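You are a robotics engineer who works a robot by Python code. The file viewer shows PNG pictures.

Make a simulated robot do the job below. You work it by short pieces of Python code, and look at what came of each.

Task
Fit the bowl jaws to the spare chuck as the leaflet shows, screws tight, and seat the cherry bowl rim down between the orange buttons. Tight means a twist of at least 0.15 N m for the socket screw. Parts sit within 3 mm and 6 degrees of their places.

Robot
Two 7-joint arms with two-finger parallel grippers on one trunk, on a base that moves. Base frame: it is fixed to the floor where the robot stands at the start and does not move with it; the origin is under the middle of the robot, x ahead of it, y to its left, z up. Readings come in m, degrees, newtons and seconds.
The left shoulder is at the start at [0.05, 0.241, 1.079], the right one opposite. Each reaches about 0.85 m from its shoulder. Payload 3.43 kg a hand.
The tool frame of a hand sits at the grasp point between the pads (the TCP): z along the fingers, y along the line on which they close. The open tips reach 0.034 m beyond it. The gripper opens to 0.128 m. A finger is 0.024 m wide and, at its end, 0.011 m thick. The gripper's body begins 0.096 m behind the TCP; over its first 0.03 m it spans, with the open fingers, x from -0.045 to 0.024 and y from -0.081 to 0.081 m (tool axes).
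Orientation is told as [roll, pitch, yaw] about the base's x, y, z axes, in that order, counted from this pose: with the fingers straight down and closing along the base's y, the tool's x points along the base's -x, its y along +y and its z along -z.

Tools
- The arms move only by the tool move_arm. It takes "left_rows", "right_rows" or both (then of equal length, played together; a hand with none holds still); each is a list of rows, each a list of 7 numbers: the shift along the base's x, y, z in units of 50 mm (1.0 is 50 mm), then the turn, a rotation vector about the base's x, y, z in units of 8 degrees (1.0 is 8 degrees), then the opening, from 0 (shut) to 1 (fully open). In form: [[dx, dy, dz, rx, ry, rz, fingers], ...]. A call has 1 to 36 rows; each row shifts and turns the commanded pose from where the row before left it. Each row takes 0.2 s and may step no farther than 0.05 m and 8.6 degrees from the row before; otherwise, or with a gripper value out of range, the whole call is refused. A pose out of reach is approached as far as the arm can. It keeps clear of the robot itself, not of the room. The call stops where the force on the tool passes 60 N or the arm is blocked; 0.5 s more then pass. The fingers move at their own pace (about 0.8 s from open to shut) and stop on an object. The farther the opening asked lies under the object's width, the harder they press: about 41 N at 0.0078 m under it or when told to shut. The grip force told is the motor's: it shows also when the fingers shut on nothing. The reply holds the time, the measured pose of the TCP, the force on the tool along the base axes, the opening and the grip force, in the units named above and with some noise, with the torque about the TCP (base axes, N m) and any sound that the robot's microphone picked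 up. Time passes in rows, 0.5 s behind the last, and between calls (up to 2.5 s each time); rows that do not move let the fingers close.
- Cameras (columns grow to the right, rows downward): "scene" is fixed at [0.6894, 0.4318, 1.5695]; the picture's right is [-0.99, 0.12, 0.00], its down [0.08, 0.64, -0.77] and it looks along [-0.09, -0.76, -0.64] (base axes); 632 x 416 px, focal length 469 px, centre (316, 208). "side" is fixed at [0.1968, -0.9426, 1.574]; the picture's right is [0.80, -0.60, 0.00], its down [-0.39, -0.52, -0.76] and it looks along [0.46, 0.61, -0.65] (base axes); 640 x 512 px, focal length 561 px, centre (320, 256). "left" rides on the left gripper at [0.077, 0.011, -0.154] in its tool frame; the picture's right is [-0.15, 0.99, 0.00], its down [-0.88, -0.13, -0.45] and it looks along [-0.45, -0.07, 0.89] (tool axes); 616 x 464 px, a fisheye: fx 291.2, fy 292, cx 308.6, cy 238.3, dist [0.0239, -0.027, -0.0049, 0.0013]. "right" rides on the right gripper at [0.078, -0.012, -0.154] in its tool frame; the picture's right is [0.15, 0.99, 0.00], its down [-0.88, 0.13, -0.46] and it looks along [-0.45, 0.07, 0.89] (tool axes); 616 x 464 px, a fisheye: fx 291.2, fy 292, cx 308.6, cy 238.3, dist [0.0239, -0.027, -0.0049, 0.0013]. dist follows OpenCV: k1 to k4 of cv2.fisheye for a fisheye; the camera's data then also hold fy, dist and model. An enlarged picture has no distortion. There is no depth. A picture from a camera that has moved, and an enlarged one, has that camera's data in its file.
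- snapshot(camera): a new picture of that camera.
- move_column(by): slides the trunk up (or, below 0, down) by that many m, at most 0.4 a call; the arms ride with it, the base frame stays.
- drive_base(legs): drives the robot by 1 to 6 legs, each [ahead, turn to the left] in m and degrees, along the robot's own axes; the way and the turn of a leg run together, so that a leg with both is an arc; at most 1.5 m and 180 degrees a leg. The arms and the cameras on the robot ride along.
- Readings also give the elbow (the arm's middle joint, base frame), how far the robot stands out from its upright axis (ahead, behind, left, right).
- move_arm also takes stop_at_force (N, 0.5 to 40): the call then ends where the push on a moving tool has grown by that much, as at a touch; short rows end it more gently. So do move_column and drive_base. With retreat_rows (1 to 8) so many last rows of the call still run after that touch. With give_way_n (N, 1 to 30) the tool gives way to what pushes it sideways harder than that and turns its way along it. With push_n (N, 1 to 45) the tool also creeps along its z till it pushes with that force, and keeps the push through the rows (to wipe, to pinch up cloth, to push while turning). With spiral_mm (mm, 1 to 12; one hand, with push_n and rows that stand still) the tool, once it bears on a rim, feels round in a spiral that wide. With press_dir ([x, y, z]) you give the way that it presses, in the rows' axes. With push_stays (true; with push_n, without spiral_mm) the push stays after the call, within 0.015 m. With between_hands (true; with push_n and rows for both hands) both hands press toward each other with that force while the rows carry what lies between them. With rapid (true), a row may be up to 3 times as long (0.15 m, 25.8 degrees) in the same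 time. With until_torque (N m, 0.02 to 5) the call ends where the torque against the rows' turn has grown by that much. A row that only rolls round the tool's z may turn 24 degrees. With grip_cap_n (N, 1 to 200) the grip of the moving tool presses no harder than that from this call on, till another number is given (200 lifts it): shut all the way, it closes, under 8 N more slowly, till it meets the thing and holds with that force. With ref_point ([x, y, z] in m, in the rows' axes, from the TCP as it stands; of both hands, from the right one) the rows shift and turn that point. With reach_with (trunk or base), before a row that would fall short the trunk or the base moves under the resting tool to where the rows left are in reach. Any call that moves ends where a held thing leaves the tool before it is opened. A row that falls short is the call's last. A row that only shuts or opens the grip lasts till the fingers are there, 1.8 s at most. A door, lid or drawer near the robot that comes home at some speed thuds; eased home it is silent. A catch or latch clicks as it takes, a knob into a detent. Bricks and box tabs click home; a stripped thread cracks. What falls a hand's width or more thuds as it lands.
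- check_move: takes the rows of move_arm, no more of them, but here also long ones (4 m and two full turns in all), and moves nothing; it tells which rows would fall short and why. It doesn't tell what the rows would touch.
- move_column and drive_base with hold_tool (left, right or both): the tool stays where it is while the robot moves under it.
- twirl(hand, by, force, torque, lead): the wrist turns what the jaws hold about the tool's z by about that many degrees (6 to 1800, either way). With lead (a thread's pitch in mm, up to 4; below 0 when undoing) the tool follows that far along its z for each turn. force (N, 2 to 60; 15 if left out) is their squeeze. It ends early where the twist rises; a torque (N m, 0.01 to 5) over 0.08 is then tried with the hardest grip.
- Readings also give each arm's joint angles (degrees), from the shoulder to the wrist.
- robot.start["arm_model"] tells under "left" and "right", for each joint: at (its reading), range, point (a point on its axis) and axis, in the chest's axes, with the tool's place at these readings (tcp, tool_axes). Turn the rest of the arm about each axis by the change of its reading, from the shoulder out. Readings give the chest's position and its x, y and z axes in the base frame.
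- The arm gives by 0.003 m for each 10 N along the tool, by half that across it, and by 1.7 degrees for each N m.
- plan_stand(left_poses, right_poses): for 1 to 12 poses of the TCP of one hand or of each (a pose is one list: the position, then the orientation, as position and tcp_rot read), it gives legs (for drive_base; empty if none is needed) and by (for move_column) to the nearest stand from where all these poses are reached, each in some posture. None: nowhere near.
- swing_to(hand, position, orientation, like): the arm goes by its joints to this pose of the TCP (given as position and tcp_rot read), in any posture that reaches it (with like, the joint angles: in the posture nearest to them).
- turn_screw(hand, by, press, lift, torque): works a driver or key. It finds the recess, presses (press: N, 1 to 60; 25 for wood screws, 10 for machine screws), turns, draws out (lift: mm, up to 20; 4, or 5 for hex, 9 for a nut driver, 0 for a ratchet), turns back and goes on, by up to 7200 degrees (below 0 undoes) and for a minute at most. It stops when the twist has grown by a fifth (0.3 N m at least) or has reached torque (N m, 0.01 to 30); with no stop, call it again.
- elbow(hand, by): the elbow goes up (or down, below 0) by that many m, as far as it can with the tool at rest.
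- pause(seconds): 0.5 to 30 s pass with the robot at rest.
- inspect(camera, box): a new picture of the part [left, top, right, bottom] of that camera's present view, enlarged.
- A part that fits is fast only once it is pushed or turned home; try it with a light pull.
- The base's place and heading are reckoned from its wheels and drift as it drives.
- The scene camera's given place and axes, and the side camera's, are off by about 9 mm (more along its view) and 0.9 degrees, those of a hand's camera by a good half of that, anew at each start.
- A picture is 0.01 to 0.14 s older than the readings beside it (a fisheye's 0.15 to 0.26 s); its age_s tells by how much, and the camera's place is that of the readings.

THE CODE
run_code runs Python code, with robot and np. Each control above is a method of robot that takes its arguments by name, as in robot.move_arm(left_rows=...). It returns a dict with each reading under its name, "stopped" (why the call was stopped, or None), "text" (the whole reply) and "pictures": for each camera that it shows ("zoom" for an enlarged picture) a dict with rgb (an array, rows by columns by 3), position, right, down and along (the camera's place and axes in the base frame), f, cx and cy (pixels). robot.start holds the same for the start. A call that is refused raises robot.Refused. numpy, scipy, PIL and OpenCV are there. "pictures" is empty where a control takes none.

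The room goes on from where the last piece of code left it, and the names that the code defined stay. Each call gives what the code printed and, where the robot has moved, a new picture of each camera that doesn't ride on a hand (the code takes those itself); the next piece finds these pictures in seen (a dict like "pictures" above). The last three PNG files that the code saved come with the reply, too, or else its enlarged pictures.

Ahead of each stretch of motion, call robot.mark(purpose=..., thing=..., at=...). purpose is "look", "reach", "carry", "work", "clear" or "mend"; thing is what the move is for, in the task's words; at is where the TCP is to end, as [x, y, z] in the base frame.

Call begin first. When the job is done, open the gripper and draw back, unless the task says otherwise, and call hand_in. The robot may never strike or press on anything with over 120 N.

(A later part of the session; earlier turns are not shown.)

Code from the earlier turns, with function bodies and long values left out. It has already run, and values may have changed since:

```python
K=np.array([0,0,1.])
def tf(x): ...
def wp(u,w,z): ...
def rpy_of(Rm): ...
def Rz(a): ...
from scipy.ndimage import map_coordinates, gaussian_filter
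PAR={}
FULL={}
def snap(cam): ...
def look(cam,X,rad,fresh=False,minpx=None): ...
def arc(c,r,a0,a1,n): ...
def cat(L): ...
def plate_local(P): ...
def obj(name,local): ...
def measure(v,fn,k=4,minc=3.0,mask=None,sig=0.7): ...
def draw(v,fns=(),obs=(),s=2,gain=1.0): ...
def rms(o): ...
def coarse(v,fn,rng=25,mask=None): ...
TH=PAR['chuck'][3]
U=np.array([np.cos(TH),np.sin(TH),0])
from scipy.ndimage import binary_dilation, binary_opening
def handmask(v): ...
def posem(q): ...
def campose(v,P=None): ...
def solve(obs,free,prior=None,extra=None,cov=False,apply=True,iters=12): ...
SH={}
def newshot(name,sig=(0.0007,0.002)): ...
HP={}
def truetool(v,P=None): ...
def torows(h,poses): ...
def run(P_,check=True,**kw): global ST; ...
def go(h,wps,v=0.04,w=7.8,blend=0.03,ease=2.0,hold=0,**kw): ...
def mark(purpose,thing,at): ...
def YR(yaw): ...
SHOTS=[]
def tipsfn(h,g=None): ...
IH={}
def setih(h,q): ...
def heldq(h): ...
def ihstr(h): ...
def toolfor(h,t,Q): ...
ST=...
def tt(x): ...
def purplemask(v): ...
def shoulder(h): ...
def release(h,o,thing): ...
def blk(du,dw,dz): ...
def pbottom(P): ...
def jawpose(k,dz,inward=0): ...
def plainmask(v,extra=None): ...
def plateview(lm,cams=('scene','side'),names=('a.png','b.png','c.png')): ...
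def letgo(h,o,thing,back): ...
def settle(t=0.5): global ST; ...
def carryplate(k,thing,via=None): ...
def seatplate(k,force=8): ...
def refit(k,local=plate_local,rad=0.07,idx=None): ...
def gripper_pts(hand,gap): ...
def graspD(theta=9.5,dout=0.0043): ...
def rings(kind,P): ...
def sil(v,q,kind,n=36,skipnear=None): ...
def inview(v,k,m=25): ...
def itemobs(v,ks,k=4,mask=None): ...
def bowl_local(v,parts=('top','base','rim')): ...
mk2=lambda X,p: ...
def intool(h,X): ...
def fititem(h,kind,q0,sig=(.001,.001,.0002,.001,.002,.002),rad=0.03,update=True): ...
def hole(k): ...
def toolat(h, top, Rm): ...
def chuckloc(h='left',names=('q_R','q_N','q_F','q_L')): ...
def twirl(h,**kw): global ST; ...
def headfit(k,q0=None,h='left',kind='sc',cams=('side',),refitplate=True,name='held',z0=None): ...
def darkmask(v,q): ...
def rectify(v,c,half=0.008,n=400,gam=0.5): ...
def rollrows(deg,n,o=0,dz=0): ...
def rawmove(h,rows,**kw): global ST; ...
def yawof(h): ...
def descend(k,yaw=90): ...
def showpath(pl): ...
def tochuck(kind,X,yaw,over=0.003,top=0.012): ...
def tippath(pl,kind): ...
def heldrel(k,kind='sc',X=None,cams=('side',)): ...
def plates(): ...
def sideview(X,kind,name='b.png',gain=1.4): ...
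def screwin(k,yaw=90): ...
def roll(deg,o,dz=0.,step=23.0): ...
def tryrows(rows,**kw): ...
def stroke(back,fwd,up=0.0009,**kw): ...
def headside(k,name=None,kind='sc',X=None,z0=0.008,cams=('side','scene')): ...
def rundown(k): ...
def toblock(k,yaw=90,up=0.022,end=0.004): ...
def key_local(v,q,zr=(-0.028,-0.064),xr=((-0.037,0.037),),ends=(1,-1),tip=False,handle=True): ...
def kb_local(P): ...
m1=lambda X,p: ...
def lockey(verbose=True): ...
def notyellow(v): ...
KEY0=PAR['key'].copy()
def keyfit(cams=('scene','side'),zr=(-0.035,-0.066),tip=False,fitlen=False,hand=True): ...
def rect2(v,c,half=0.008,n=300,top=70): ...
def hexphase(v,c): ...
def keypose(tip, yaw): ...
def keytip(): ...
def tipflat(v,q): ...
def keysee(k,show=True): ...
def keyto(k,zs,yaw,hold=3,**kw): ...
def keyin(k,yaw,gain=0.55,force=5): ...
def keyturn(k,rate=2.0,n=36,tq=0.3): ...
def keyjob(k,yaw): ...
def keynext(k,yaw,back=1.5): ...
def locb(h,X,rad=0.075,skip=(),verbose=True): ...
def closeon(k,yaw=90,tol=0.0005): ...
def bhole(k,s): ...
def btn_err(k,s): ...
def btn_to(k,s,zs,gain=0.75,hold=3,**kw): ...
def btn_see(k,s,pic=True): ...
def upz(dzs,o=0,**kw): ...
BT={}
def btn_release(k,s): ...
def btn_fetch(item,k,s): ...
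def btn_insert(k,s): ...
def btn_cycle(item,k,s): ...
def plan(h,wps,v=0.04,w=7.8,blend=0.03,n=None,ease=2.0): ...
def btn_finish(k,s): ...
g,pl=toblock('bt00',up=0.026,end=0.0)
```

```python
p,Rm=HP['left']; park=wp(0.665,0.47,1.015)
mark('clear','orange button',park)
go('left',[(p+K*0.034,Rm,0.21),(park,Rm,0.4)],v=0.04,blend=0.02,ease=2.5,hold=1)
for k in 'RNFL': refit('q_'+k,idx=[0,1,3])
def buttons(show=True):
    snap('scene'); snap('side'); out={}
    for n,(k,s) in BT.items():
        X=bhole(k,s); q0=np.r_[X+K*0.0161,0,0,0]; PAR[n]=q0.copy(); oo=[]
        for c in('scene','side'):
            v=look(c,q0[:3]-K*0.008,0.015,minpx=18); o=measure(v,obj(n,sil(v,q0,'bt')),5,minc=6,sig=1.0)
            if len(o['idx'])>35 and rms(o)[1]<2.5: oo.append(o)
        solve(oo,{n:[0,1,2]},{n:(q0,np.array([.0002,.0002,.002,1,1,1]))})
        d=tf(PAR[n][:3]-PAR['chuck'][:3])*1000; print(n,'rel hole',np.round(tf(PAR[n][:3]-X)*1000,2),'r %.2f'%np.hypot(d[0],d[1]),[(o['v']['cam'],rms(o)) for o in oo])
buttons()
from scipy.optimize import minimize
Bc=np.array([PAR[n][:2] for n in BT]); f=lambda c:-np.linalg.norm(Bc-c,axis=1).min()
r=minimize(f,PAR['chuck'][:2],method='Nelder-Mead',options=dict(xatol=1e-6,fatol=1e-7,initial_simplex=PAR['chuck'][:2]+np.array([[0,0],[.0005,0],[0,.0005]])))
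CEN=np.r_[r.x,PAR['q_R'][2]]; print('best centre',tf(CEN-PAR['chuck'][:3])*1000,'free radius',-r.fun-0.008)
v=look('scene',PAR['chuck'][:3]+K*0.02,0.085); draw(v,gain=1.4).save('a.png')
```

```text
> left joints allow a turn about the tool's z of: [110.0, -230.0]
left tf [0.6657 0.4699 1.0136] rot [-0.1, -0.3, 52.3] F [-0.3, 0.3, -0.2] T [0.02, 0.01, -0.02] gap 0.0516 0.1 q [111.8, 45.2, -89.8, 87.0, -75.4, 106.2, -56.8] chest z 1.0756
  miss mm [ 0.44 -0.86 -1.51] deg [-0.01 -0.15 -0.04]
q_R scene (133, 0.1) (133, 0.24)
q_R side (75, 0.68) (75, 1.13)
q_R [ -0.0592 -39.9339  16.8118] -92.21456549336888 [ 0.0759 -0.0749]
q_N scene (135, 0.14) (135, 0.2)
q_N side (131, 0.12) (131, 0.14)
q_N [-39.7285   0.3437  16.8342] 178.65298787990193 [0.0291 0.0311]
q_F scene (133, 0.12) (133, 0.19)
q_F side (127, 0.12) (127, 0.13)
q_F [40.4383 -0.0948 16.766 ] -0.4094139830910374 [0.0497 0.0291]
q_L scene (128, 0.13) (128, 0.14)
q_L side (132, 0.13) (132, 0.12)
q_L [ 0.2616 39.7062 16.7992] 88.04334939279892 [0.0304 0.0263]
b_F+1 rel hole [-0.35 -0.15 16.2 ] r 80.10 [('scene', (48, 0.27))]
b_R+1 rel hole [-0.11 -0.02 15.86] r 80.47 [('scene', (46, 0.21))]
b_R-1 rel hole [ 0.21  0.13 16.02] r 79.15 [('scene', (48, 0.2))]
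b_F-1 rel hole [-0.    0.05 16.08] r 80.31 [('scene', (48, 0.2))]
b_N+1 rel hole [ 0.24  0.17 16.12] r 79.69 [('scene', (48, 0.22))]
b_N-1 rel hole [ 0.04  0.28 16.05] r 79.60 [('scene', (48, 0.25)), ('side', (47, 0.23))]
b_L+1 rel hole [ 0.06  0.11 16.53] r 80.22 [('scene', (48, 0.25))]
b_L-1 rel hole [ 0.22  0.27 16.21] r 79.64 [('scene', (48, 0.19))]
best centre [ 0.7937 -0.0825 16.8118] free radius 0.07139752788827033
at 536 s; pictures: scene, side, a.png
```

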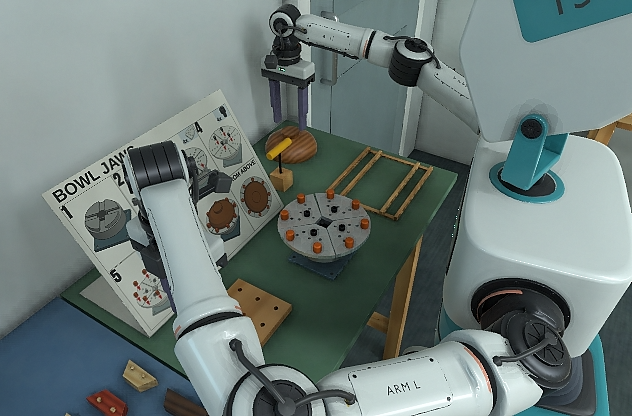

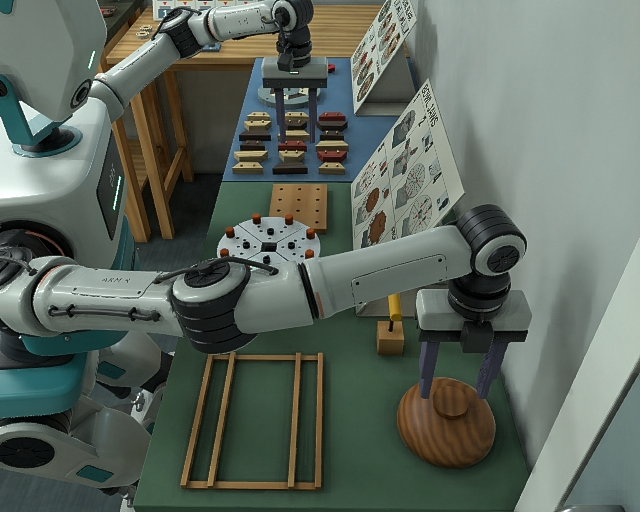

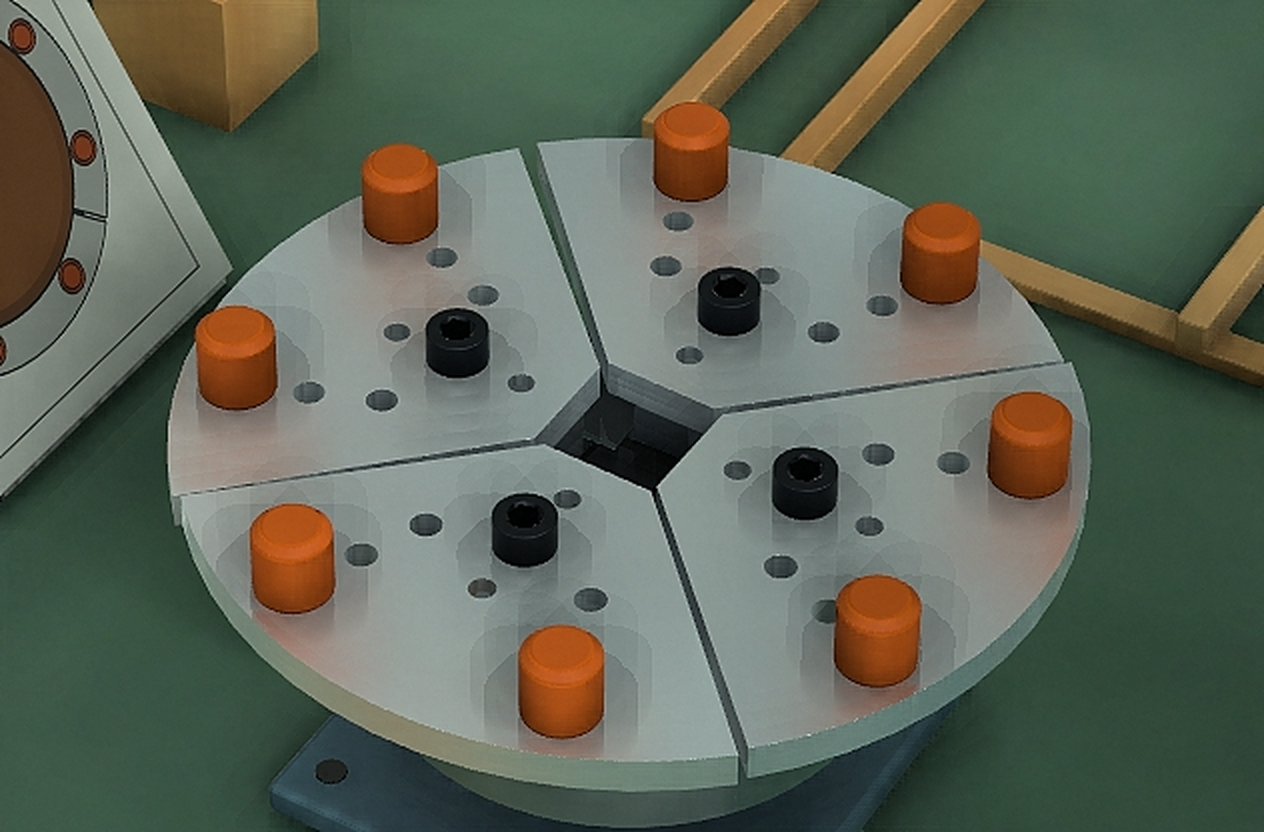

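```python
def locbowl():
    v=look('right',PAR['bowl'][:3]-K*0.015,0.09); nm=newshot('shot%d'%len(SHOTS),(0.001,0.003)); v['extra']=nm; hm=handmask(v)
    fn=obj('bowl',bowl_local(v,('top','rim'))); sh=coarse(v,fn,12,hm); pos,Rm=campose(v); dep=(PAR['bowl'][:3]-pos)@Rm[:,2]; PAR[nm][:3]=-Rm[:,:2]@sh*dep/v['f']
    for kk in(5,3,2):
        o=measure(v,fn,kk,minc=1.5,mask=hm); P,D=solve([o],{nm:None},{nm:(np.zeros(6),SH[nm])},cov=True)
    SHOTS.append(dict(h='right',name=nm,obs=[o],vs={'k':v},st=ST)); FULL['right']['extra']=nm; HP['right']=truetool(v)
    print(nm,np.round(PAR[nm]*1000,2),rms(o),'foot in tool',np.round(intool('right',PAR['bowl'][:3])*1000,2),rpy_of(Rz(-np.degrees(TH))@HP['right'][1])); return v
v=locbowl()
gb=PAR['bowl'][:3]+K*(0.034-0.008); mark('reach','cherry bowl',gb)
go('right',[(gb+K*0.012,YR(-90),0.51),(gb,YR(-90),0.5)],v=0.01,blend=0.005,ease=2,hold=3)
v=locbowl(); draw(v,[obj('bowl',bowl_local(v)),tipsfn('right')],gain=1.5,s=1.6).save('a.png')
v2=look('side',PAR['bowl'][:3],0.06,fresh=True); draw(v2,[tipsfn('right')],gain=1.5,s=1.4).save('b.png')
```

```text
shot122 [ 0.34  0.18 -1.58 -2.39 -0.64  0.14] (75, 0.37) foot in tool [-0.35 -0.1  51.82] [ -0.091   -0.1084 -89.7263]
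  > right joints allow a turn about the tool's z of: [250.0, -90.0]
right tf [ 0.9071 -0.1506  0.9346] rot [-0.2, -0.1, -127.5] F [-0.29, 0.05, -0.33] T [0.01, -0.02, 0.0] gap 0.0644 0.1 q [103.6, 33.1, -101.6, 38.2, -79.8, 96.5, -75.2] chest z 1.0756
  miss mm [ 0.05 -1.04  0.81] deg [0.09 0.21 0.2 ]
shot123 [ 0.68  0.53 -1.77 -0.68 -2.58  0.22] (73, 0.47) foot in tool [ 0.05 -0.63 24.98] [ -0.0787   0.004  -89.7874]
at 537 s; pictures: scene, side, a.png, b.png
```

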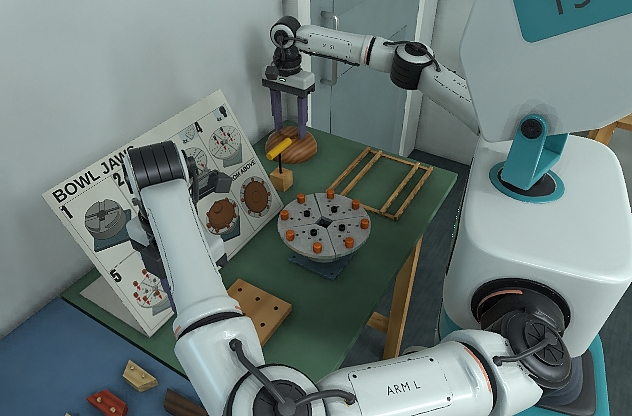

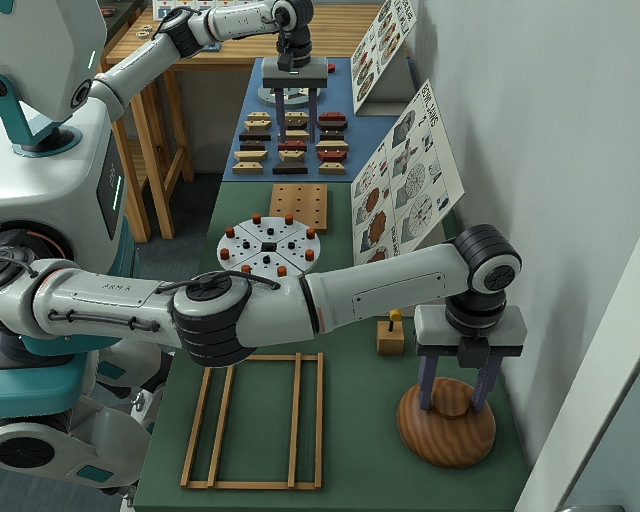

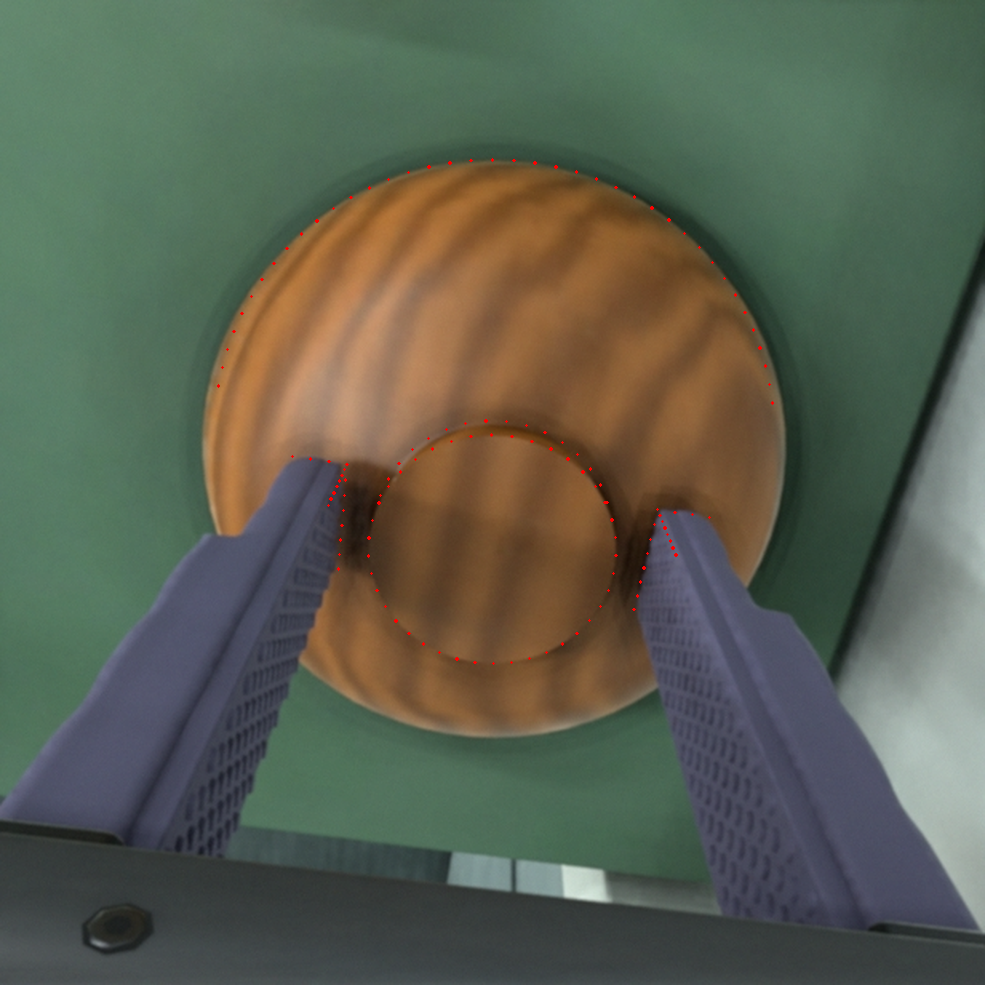

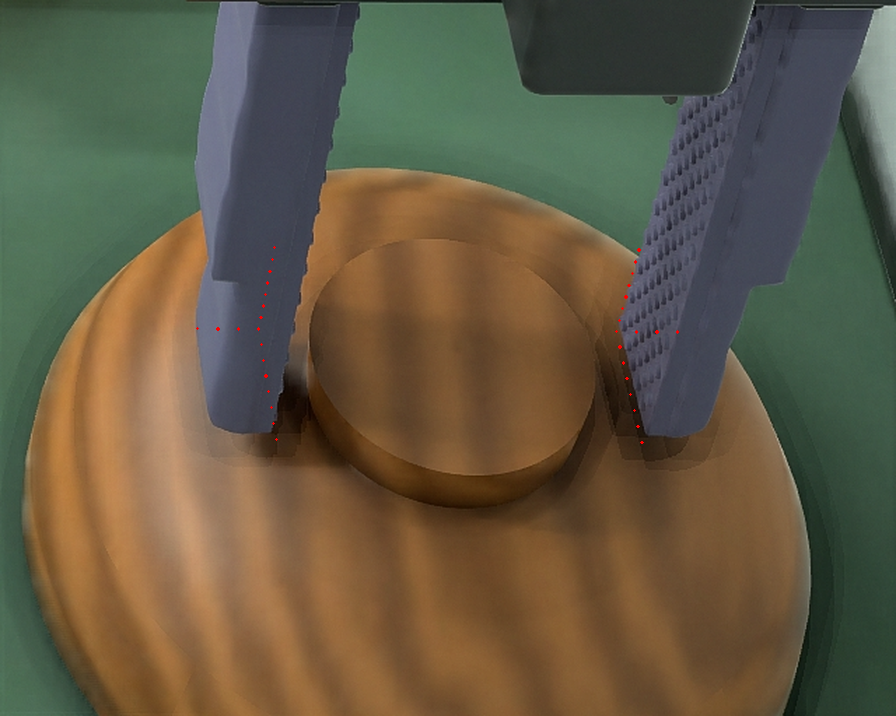

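```python
p,Rm=HP['right']; run({'right':[(p,Rm,0)]},check=False)
def bowlfit(cams=('scene','side'),rng=8,tilt=0.01,mask=None):
    q0=PAR['bowl'].copy(); vv=[look(c,PAR['bowl'][:3]-K*0.03,0.085,fresh=True) for c in cams]
    def loc(v):
        t,Q=posem(PAR['bowl']); c=(campose(v)[0]-t)@Q; ph=np.degrees(np.arctan2(c[1],c[0]))
        return lambda P: cat([arc([0,0,0],P['bowld'][0],0,360,40),arc([0,0,-P['bowld'][3]],P['bowld'][2],ph-60,ph+60,50)])
    for kk in(rng,5,3,2):
        obs=[measure(v,obj('bowl',loc(v)),kk,minc=2,mask=purplemask(v) if mask is None else mask(v)) for v in vv]
        P,D=solve(obs,{'bowl':[0,1,2,4,5]},{'bowl':(q0,np.array([.002,.002,.002,1,tilt,tilt]))},cov=True)
    t,Q=posem(PAR['bowl']); print('bowl foot',tf(t),'rim centre rel ring',np.round(tf(t-Q[:,2]*PAR['bowld'][3]-CEN)*1000,2),'axis deg',np.round(np.degrees(tf(Q[:,2])[:2]),2),[rms(o) for o in obs],'sd',np.round(D['bowl']*1000,2))
    return vv,obs,loc
vv,obs,loc=bowlfit(tilt=0.002); locbowl(); setih('right',PAR['bowl']); print(ihstr('right'))
HB=PAR['bowld'][3]
def bowlpose(rim): return toolfor('right',rim+K*HB,Rz(np.degrees(PAR['bowl'][3])))
p0,Rm=HP['right']; hv=bowlpose(CEN+K*0.020)
wps=[(p0+K*0.035-U*0.004,Rm,0),(wp(0.735,-0.135,hv[0][2]+0.008),hv[1],0),(hv[0]+K*0.014,hv[1],0),(hv[0],hv[1],0)]
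pl=plan('right',wps,v=0.032,blend=[0.025,0.07,0.025],ease=2.5)
for p,R_,o in pl:
    t=tf(p+R_@IH['right'][0]-K*HB); kd=np.hypot(t[0]-0.8375,t[1]-np.clip(t[1],-0.04,0.04))-0.071-0.009
    print(np.round(t,3),'key gap %.0f'%(kd*1000),'chuck gap %.0f'%((np.hypot(t[0]-0.6272,t[1]-0.1502)-0.163)*1000),'over buttons %.0f'%((t[2]-0.9576)*1000),'reach %.3f'%np.linalg.norm(p-R_[:,2]*0.236-shoulder('right')))
print(robot.check_move(right_rows=torows('right',pl))['text'])
```

```text
> right joints allow a turn about the tool's z of: [250.0, -90.0]
right tf [ 0.9072 -0.1504  0.9348] rot [-0.2, -0.1, -127.4] F [-0.27, -0.13, 0.31] T [-0.04, -0.03, -0.02] gap 0.0485 41.2 q [103.6, 33.3, -101.6, 38.5, -79.8, 96.5, -75.1] chest z 1.0756
  miss mm [-0.63 -0.8   2.03] deg [-0.01  0.08  0.  ]
bowl foot [ 0.9084 -0.1495  0.9081] rim centre rel ring [ 280.4  -299.62  -91.68] axis deg [-0.03  0.02] [(63, 0.34), (60, 0.17)] sd [0.04 0.03 0.04 1.1  1.21]
shot124 [ 0.66  0.48 -1.63 -1.19 -2.37  0.23] (70, 0.59) foot in tool [ 0.16 -0.18 25.41] [  0.0157  -0.0214 -89.7703]
inhand [ 0.16 -0.18 25.41] rot [ 0.   -0.01 89.77]
[ 0.908 -0.15   0.856] key gap 50 chuck gap 247 over buttons -102 reach 0.589
[ 0.906 -0.149  0.87 ] key gap 49 chuck gap 246 over buttons -87 reach 0.590
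[ 0.893 -0.149  0.889] key gap 42 chuck gap 237 over buttons -68 reach 0.582
[ 0.866 -0.146  0.904] key gap 30 chuck gap 217 over buttons -54 reach 0.559
[ 0.838 -0.144  0.918] key gap 24 chuck gap 199 over buttons -40 reach 0.536
[ 0.81  -0.141  0.932] key gap 25 chuck gap 181 over buttons -26 reach 0.514
[ 0.783 -0.138  0.945] key gap 32 chuck gap 164 over buttons -12 reach 0.493
[ 0.756 -0.128  0.957] key gap 40 chuck gap 143 over buttons -0 reach 0.473
[ 0.733 -0.109  0.966] key gap 45 chuck gap 117 over buttons 8 reach 0.456
[ 0.716 -0.083  0.97 ] key gap 49 chuck gap 87 over buttons 13 reach 0.444
[ 0.705 -0.054  0.971] key gap 54 chuck gap 56 over buttons 14 reach 0.437
[ 0.694 -0.025  0.972] key gap 64 chuck gap 25 over buttons 14 reach 0.432
[0.683 0.004 0.972] key gap 75 chuck gap -6 over buttons 15 reach 0.430
[0.672 0.033 0.973] key gap 86 chuck gap -37 over buttons 15 reach 0.430
[0.661 0.062 0.974] key gap 98 chuck gap -69 over buttons 16 reach 0.432
[0.65  0.091 0.974] key gap 114 chuck gap -100 over buttons 17 reach 0.436
[0.639 0.12  0.975] key gap 134 chuck gap -131 over buttons 17 reach 0.443
[0.631 0.141 0.974] key gap 150 chuck gap -153 over buttons 17 reach 0.448
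[0.628 0.15  0.967] key gap 157 chuck gap -162 over buttons 9 reach 0.447
[0.628 0.15  0.961] key gap 157 chuck gap -162 over buttons 4 reach 0.445
every row is in reach
at 539 s; pictures: scene, side, 2178_zoom.png, 2180_zoom.png, 2182_zoom.png
```

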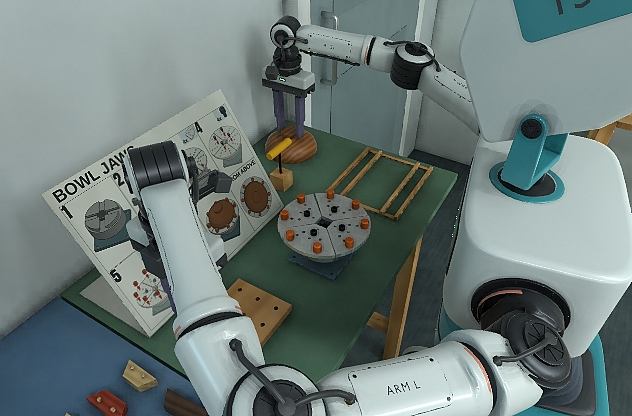

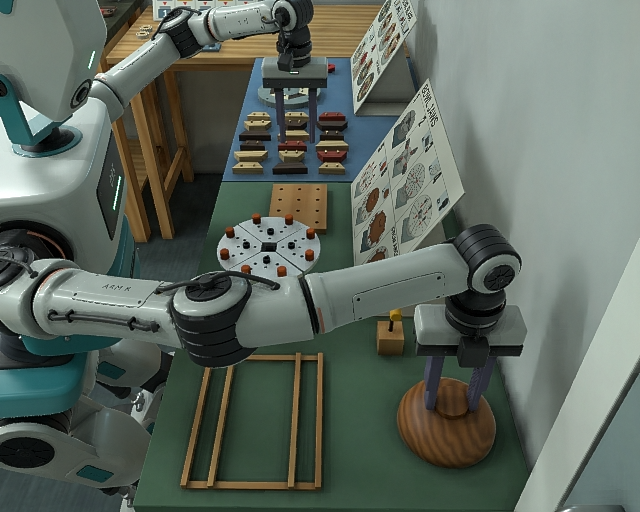

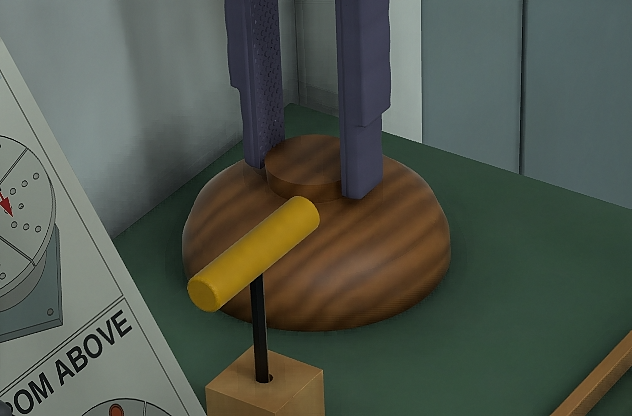

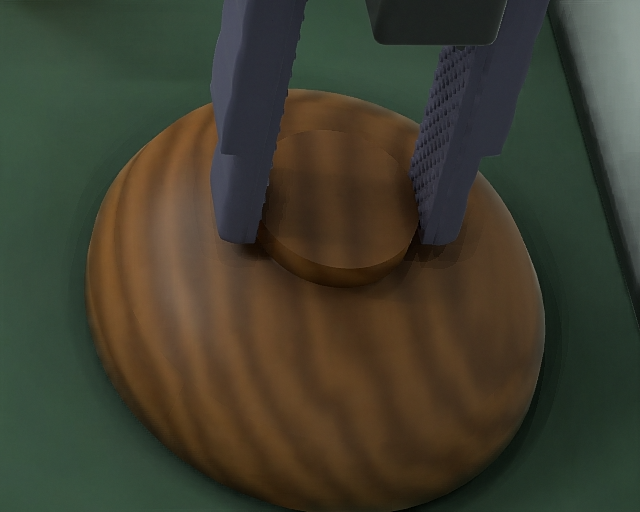

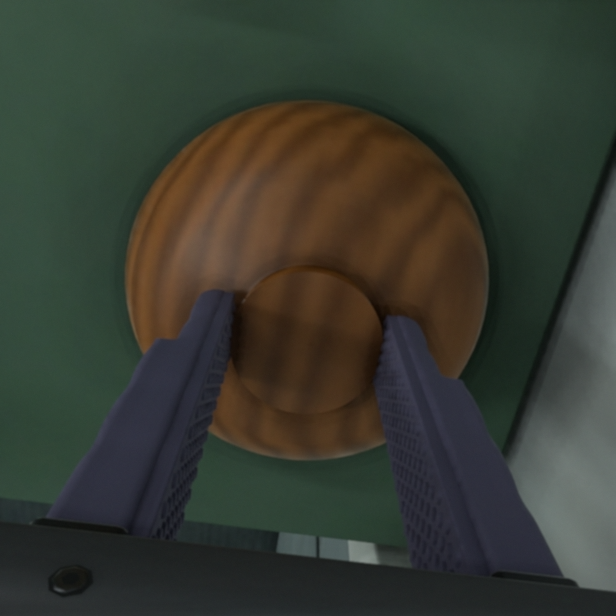

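```python
hv=bowlpose(CEN+K*0.022)
wps=[(p0+K*0.035-U*0.004,Rm,0),(wp(0.735,-0.138,hv[0][2]+0.008),hv[1],0),(hv[0]+K*0.014,hv[1],0),(hv[0],hv[1],0)]
mark('carry','cherry bowl',bowlpose(CEN)[0])
go('right',wps,v=0.032,blend=[0.025,0.07,0.025],ease=2.5,hold=4)
PAR['bowl']=heldq('right')
def orangemask(v):
    pm=purplemask(v); im=gaussian_filter(v['rgb'].astype(float),(1.2,1.2,0)); om=(im[...,0]>2.15*im[...,1])&(im[...,0]>45)
    om=binary_dilation(binary_opening(om,iterations=2),iterations=5); H,Wd=om.shape
    return lambda X,p: pm(X,p)&~om[np.clip(p[:,1].astype(int),0,H-1),np.clip(p[:,0].astype(int),0,Wd-1)]
vv,obs,loc=bowlfit(mask=orangemask)
for v,o,n in zip(vv,obs,'ab'): draw(v,[obj('bowl',loc(v))],[o],gain=1.5,s=1.8).save(n+'.png')
v=look('right',PAR['bowl'][:3]-K*0.04,0.11); draw(v,gain=1.4,s=1.6).save('c.png')
```

```text
> right joints allow a turn about the tool's z of: [210.0, -170.0]
right tf [0.6268 0.1488 1.049 ] rot [-0.2, -0.1, -127.4] F [-0.12, 0.06, -1.02] T [-0.01, 0.03, -0.01] gap 0.0485 40.8 q [125.7, 19.8, -95.2, 94.3, -56.0, 94.8, -5.4] chest z 1.0764
  miss mm [-0.7  -1.08 -0.18] deg [-0.02  0.11  0.03]
bowl foot [0.6269 0.1492 1.0221] rim centre rel ring [-1.11 -0.96 22.33] axis deg [0.06 0.05] [(72, 0.33), (81, 0.56)] sd [0.04 0.03 0.02 1.47 1.94]
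at 544 s; pictures: scene, side, a.png, b.png, c.png
```

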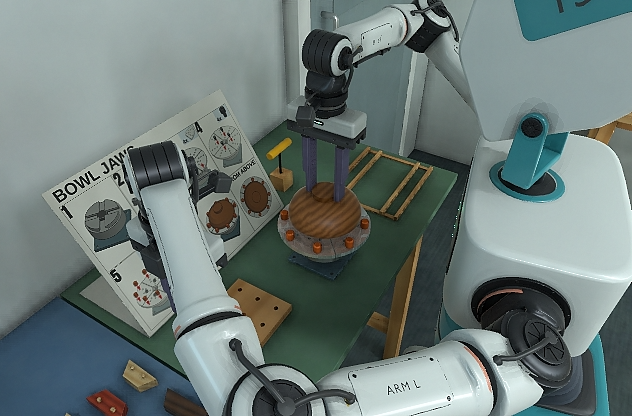

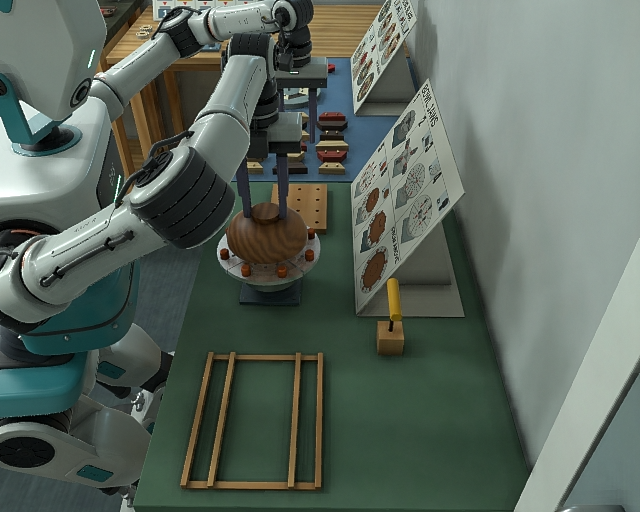

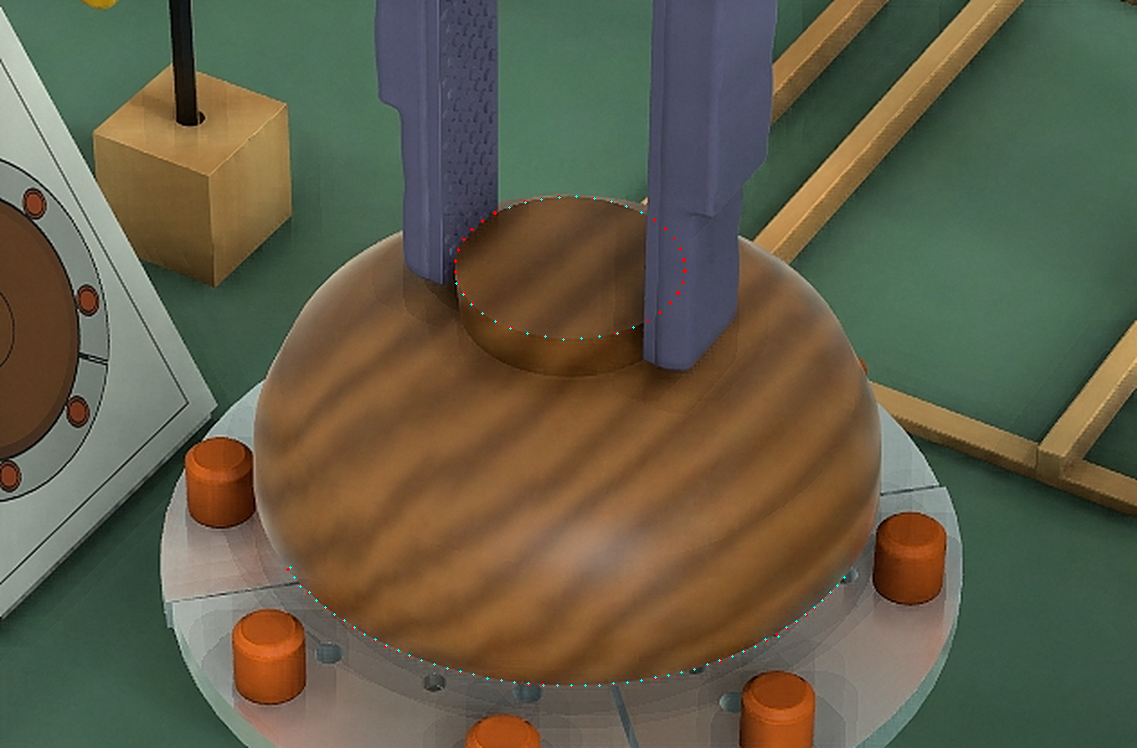

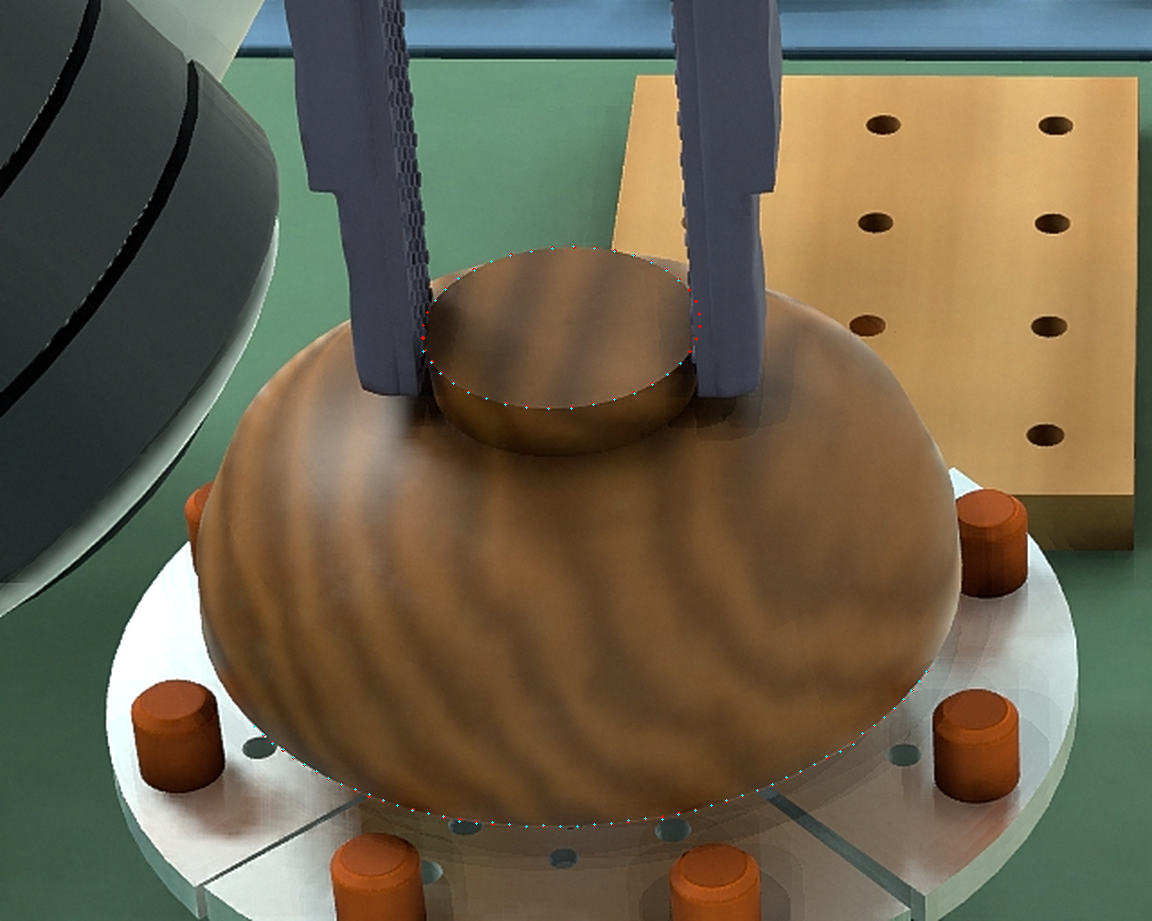

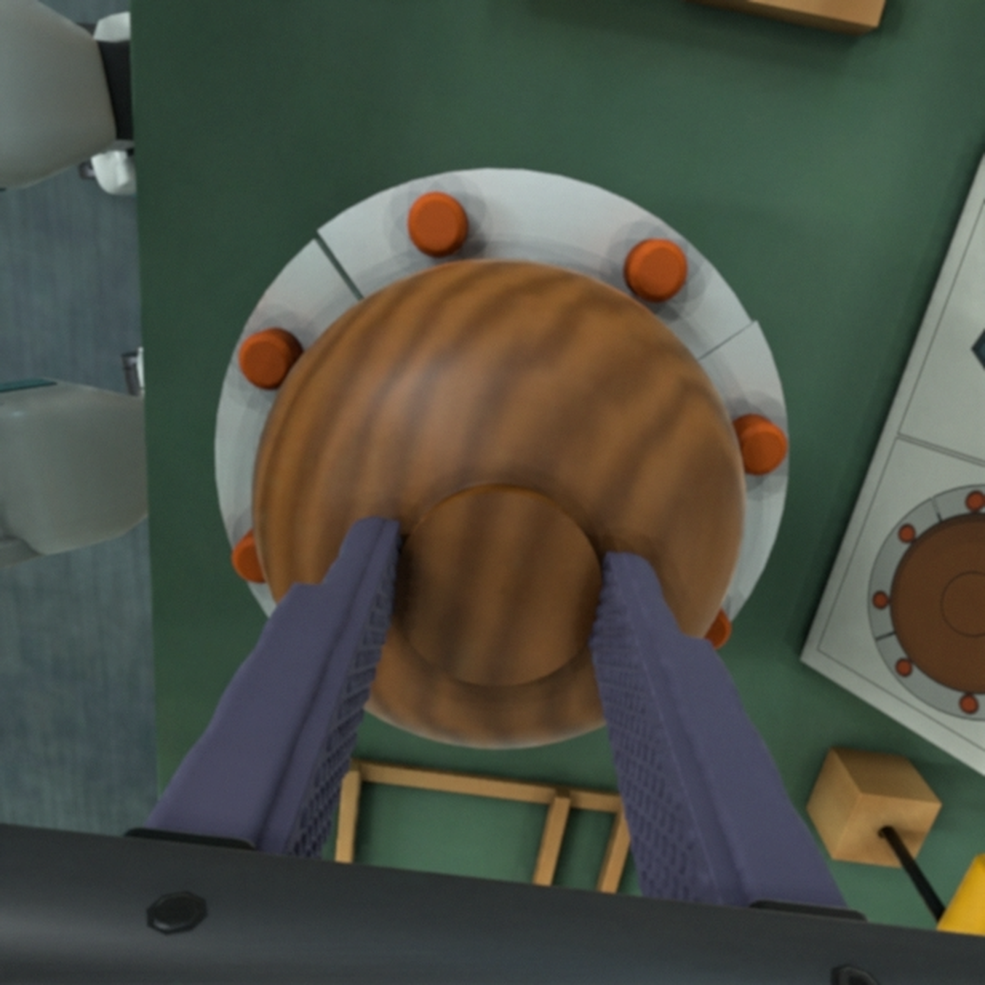

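```python
def bowl_err(): t,Q=posem(PAR['bowl']); return t-Q[:,2]*HB-CEN
def bowl_to(zs,gain,hold=3,**kw):
    p,Rm=HP['right']; e=bowl_err(); base=p-np.r_[e[:2]*gain,e[2]]
    poses=[(base+K*z,Rm,0) for z in zs]; run({'right':poses+[poses[-1]]*hold},**kw)
    PAR['bowl'][:3]=np.r_[CEN[:2]+e[:2]*(1-gain),0]+K*(CEN[2]+HB+e[2]+HP['right'][0][2]-p[2])
    return bowlfit(mask=orangemask)
mark('carry','cherry bowl',bowlpose(CEN)[0])
vv,obs,loc=bowl_to([0.021,0.019,0.017,0.016],0.7,stop_at_force=4)
```

```text
> right joints allow a turn about the tool's z of: [210.0, -170.0]
right tf [0.6266 0.1501 1.0433] rot [-0.2, -0.1, -127.4] F [0.09, 0.15, -1.06] T [0.04, -0.02, 0.0] gap 0.0485 41.1 q [125.1, 19.8, -95.5, 94.9, -56.5, 94.1, -5.1] chest z 1.0764
  miss mm [0.05 1.93 2.64] deg [ 0.02 -0.09 -0.01]
bowl foot [0.6273 0.1501 1.0157] rim centre rel ring [-0.86  0.1  15.97] axis deg [ 0.17 -0.04] [(72, 0.28), (81, 0.53)] sd [0.04 0.03 0.02 1.45 1.88]
at 545 s; pictures: scene, side, 2199_zoom.png, 2201_zoom.png
```

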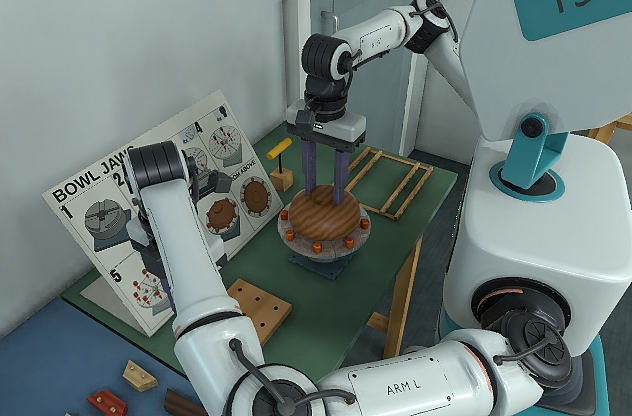

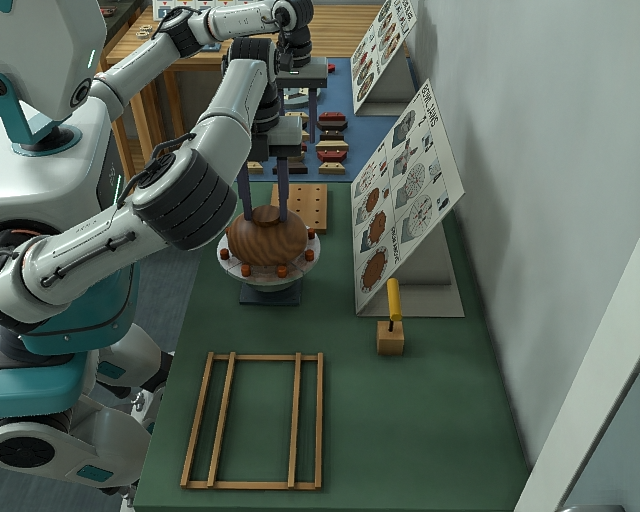

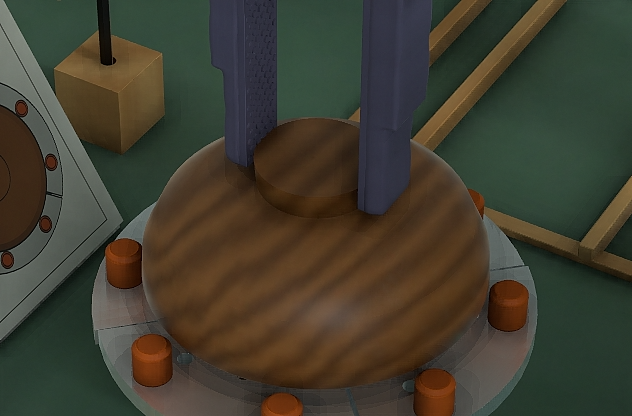

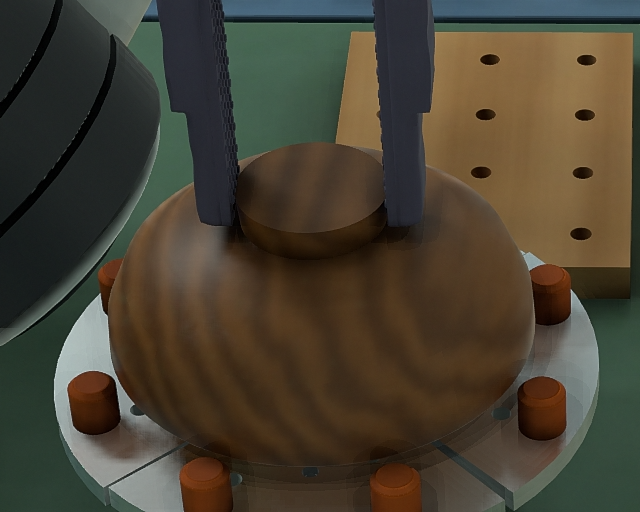

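```python
mark('work','cherry bowl',bowlpose(CEN)[0])
vv,obs,loc=bowl_to([0.0155,0.0146,0.0135,0.012,0.010,0.0075,0.005,0.003,0.0012,-0.0003,-0.0015,-0.0028],0.8,hold=2,stop_at_force=5)
for v,o,n in zip(vv,obs,'ab'): draw(v,[obj('bowl',loc(v))],gain=1.5,s=1.8).save(n+'.png')
```

```text
> right joints allow a turn about the tool's z of: [210.0, -170.0]
  > stopped in row 13 (right hand): the force on the tool changed by as much as was asked; the commanded pose now lies on the row's line, as far along as the tool got
right tf [0.6268 0.1489 1.0274] rot [-0.1, 0.0, -127.4] F [0.0, 0.3, 0.5] T [-0.03, -0.05, 0.01] gap 0.0485 41.2 q [124.6, 20.1, -97.0, 96.6, -57.3, 91.8, -4.8] chest z 1.076
bowl foot [0.6278 0.1504 1.0005] rim centre rel ring [-0.22  0.27  0.73] axis deg [0.08 0.02] [(57, 0.25), (74, 0.44)] sd [0.04 0.03 0.02 1.55 1.98]
at 548 s; pictures: scene, side, a.png, b.png
```

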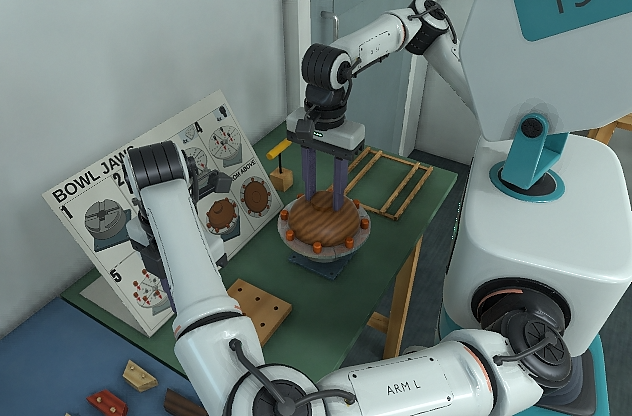

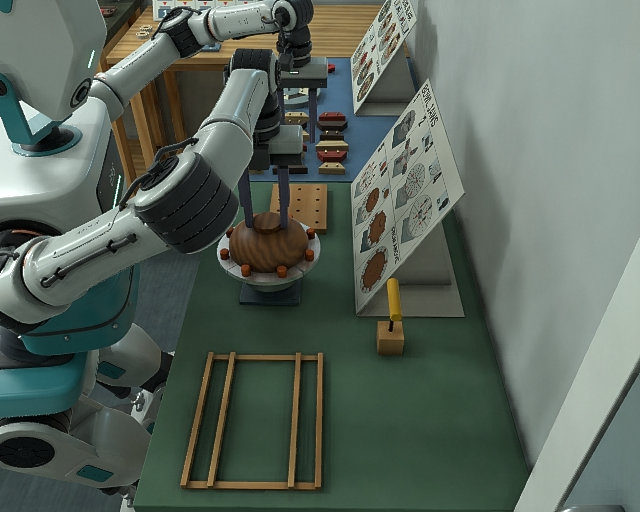

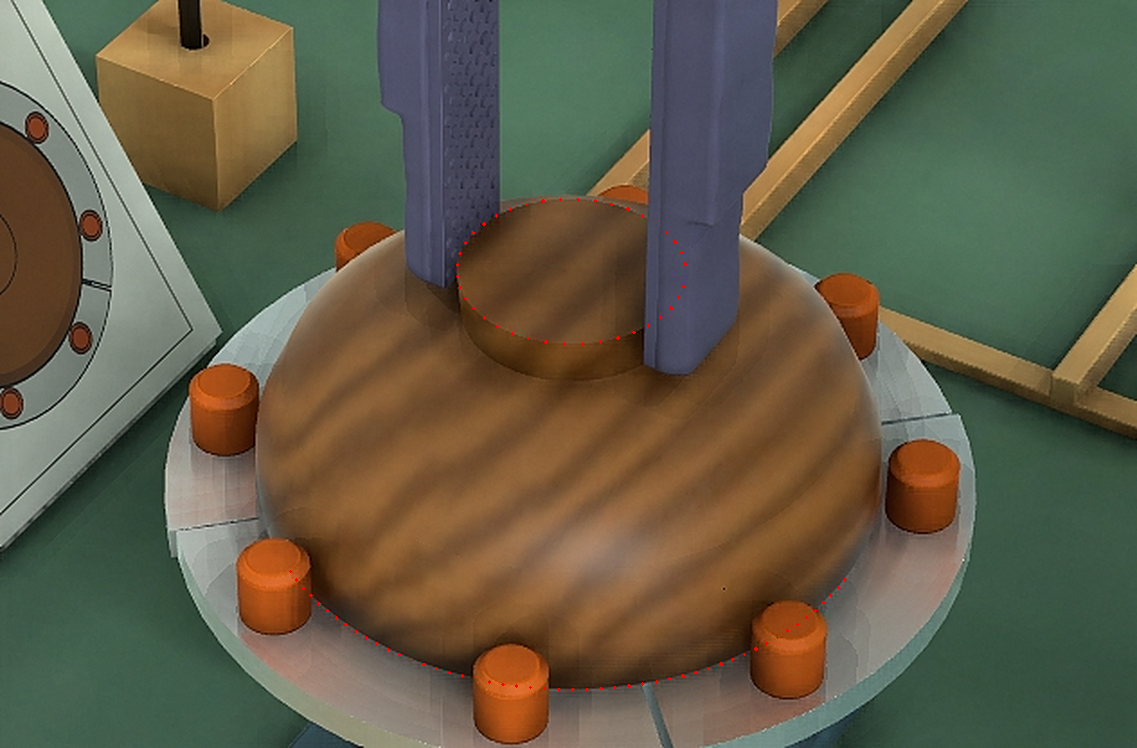

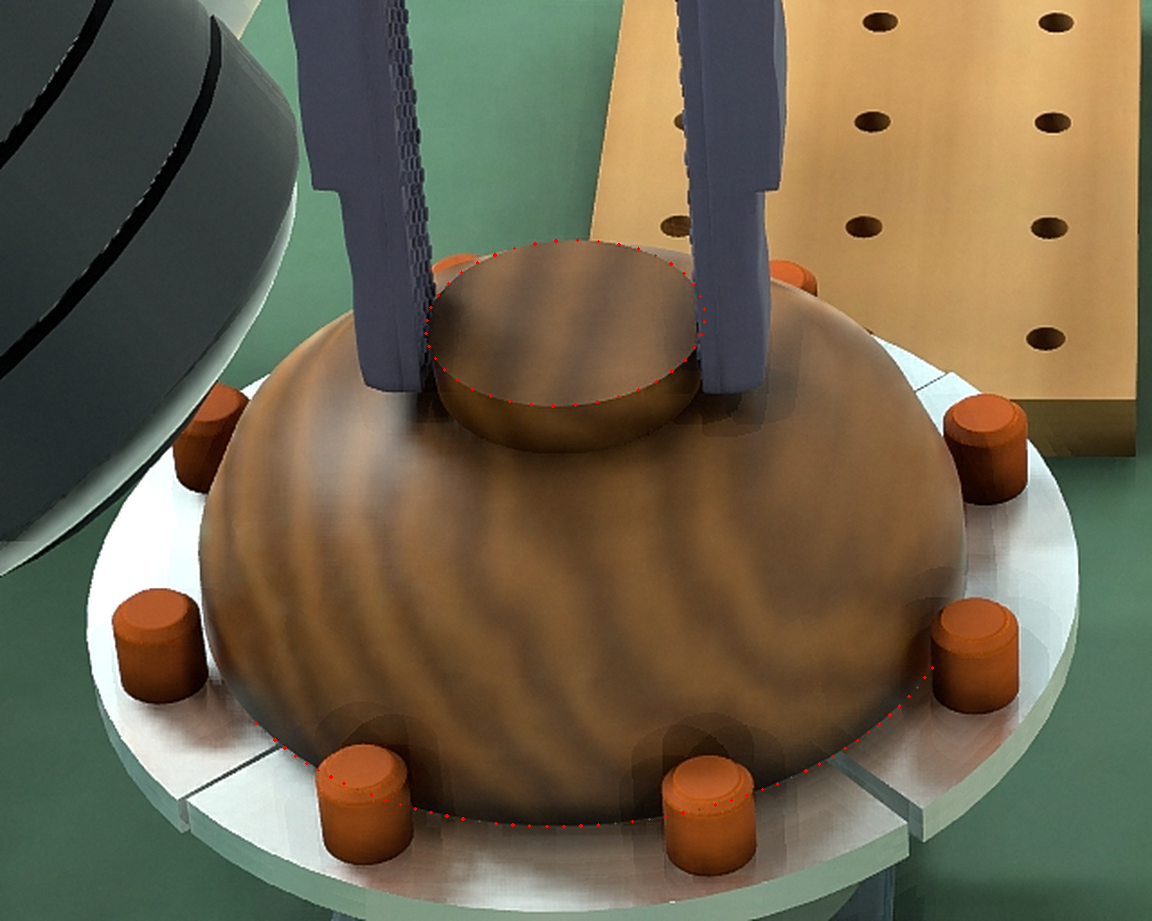

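```python
release('right',0.55,'cherry bowl')
p,Rm=HP['right']; park=wp(0.66,-0.14,1.10); mark('clear','cherry bowl',park)
go('right',[(p+K*0.055,Rm,0.55),(park,Rm,0.55)],v=0.04,blend=0.03,ease=2.5,hold=1)
vv,obs,loc=bowlfit(mask=orangemask)
print('bowl top over plate',(PAR['bowl'][2]-PAR['q_R'][2])*1000,'bowl rel chuck',tf(PAR['bowl'][:3]-PAR['chuck'][:3])*1000)
buttons()
PAR['key']=KEY0.copy(); keyfit(cams=('scene',)); print('key moved',tf(PAR['key'][:3]-KEY0[:3])*1000)
for c,n in zip(('scene','side'),'ab'):
    v=look(c,PAR['chuck'][:3]+K*0.02,0.1,fresh=True); draw(v,[obj('q_'+k,plate_local) for k in 'RNFL'] if c=='scene' else [],gain=1.4).save(n+'.png')
```

```text
> right joints allow a turn about the tool's z of: [210.0, -170.0]
right tf [0.6268 0.1489 1.0274] rot [-0.1, 0.0, -127.5] F [-0.03, -0.16, 0.16] T [-0.01, 0.03, -0.02] gap 0.0705 0.1 q [124.6, 20.1, -97.0, 96.6, -57.3, 91.8, -4.8] chest z 1.076
  miss mm [-0.02 -0.14  0.  ] deg [-0. -0. -0.]
  > right joints allow a turn about the tool's z of: [220.0, -130.0]
right tf [ 0.6585 -0.1395  1.0995] rot [-0.1, 0.0, -127.4] F [0.0, 0.0, -1.0] T [-0.02, 0.04, 0.0] gap 0.0705 0.2 q [141.5, 61.3, -106.1, 100.5, -59.8, 114.3, -37.4] chest z 1.0762
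  miss mm [-2.46  0.94 -0.3 ] deg [0.1  0.01 0.  ]
bowl foot [0.6278 0.1504 1.0005] rim centre rel ring [-0.1   0.15  0.75] axis deg [-0.05  0.12] [(73, 0.22), (43, 0.49)] sd [0.03 0.04 0.03 2.24 2.37]
bowl top over plate 59.080132317363976 bowl rel chuck [ 0.6396  0.1921 75.892 ]
b_F+1 rel hole [-0.27 -0.15 16.19] r 80.17 [('scene', (48, 0.46))]
b_R+1 rel hole [-0.17 -0.06 16.3 ] r 80.49 [('side', (43, 0.3))]
b_R-1 rel hole [ 0.22  0.   16.32] r 79.27 [('side', (46, 0.37))]
b_F-1 rel hole [ 0.   0.  16.1] r 80.33 []
b_N+1 rel hole [ 0.24  0.17 16.12] r 79.69 [('scene', (47, 0.26))]
b_N-1 rel hole [ 0.09  0.05 15.77] r 79.46 [('scene', (42, 0.29))]
b_L+1 rel hole [ 0.07  0.04 16.44] r 80.15 [('scene', (42, 0.28))]
b_L-1 rel hole [ 0.   0.  16.1] r 79.30 []
key [0.8377 0.0008 0.9591] 89.44 axis(u,w) deg [-0.11 -0.08] [(86, 0.13)] sd [0.06 1.48 0.97 2.78 3.68 1.27]
key moved [ 0.4078  0.7387 -0.1707]
at 552 s; pictures: scene, side, a.png, b.png
```

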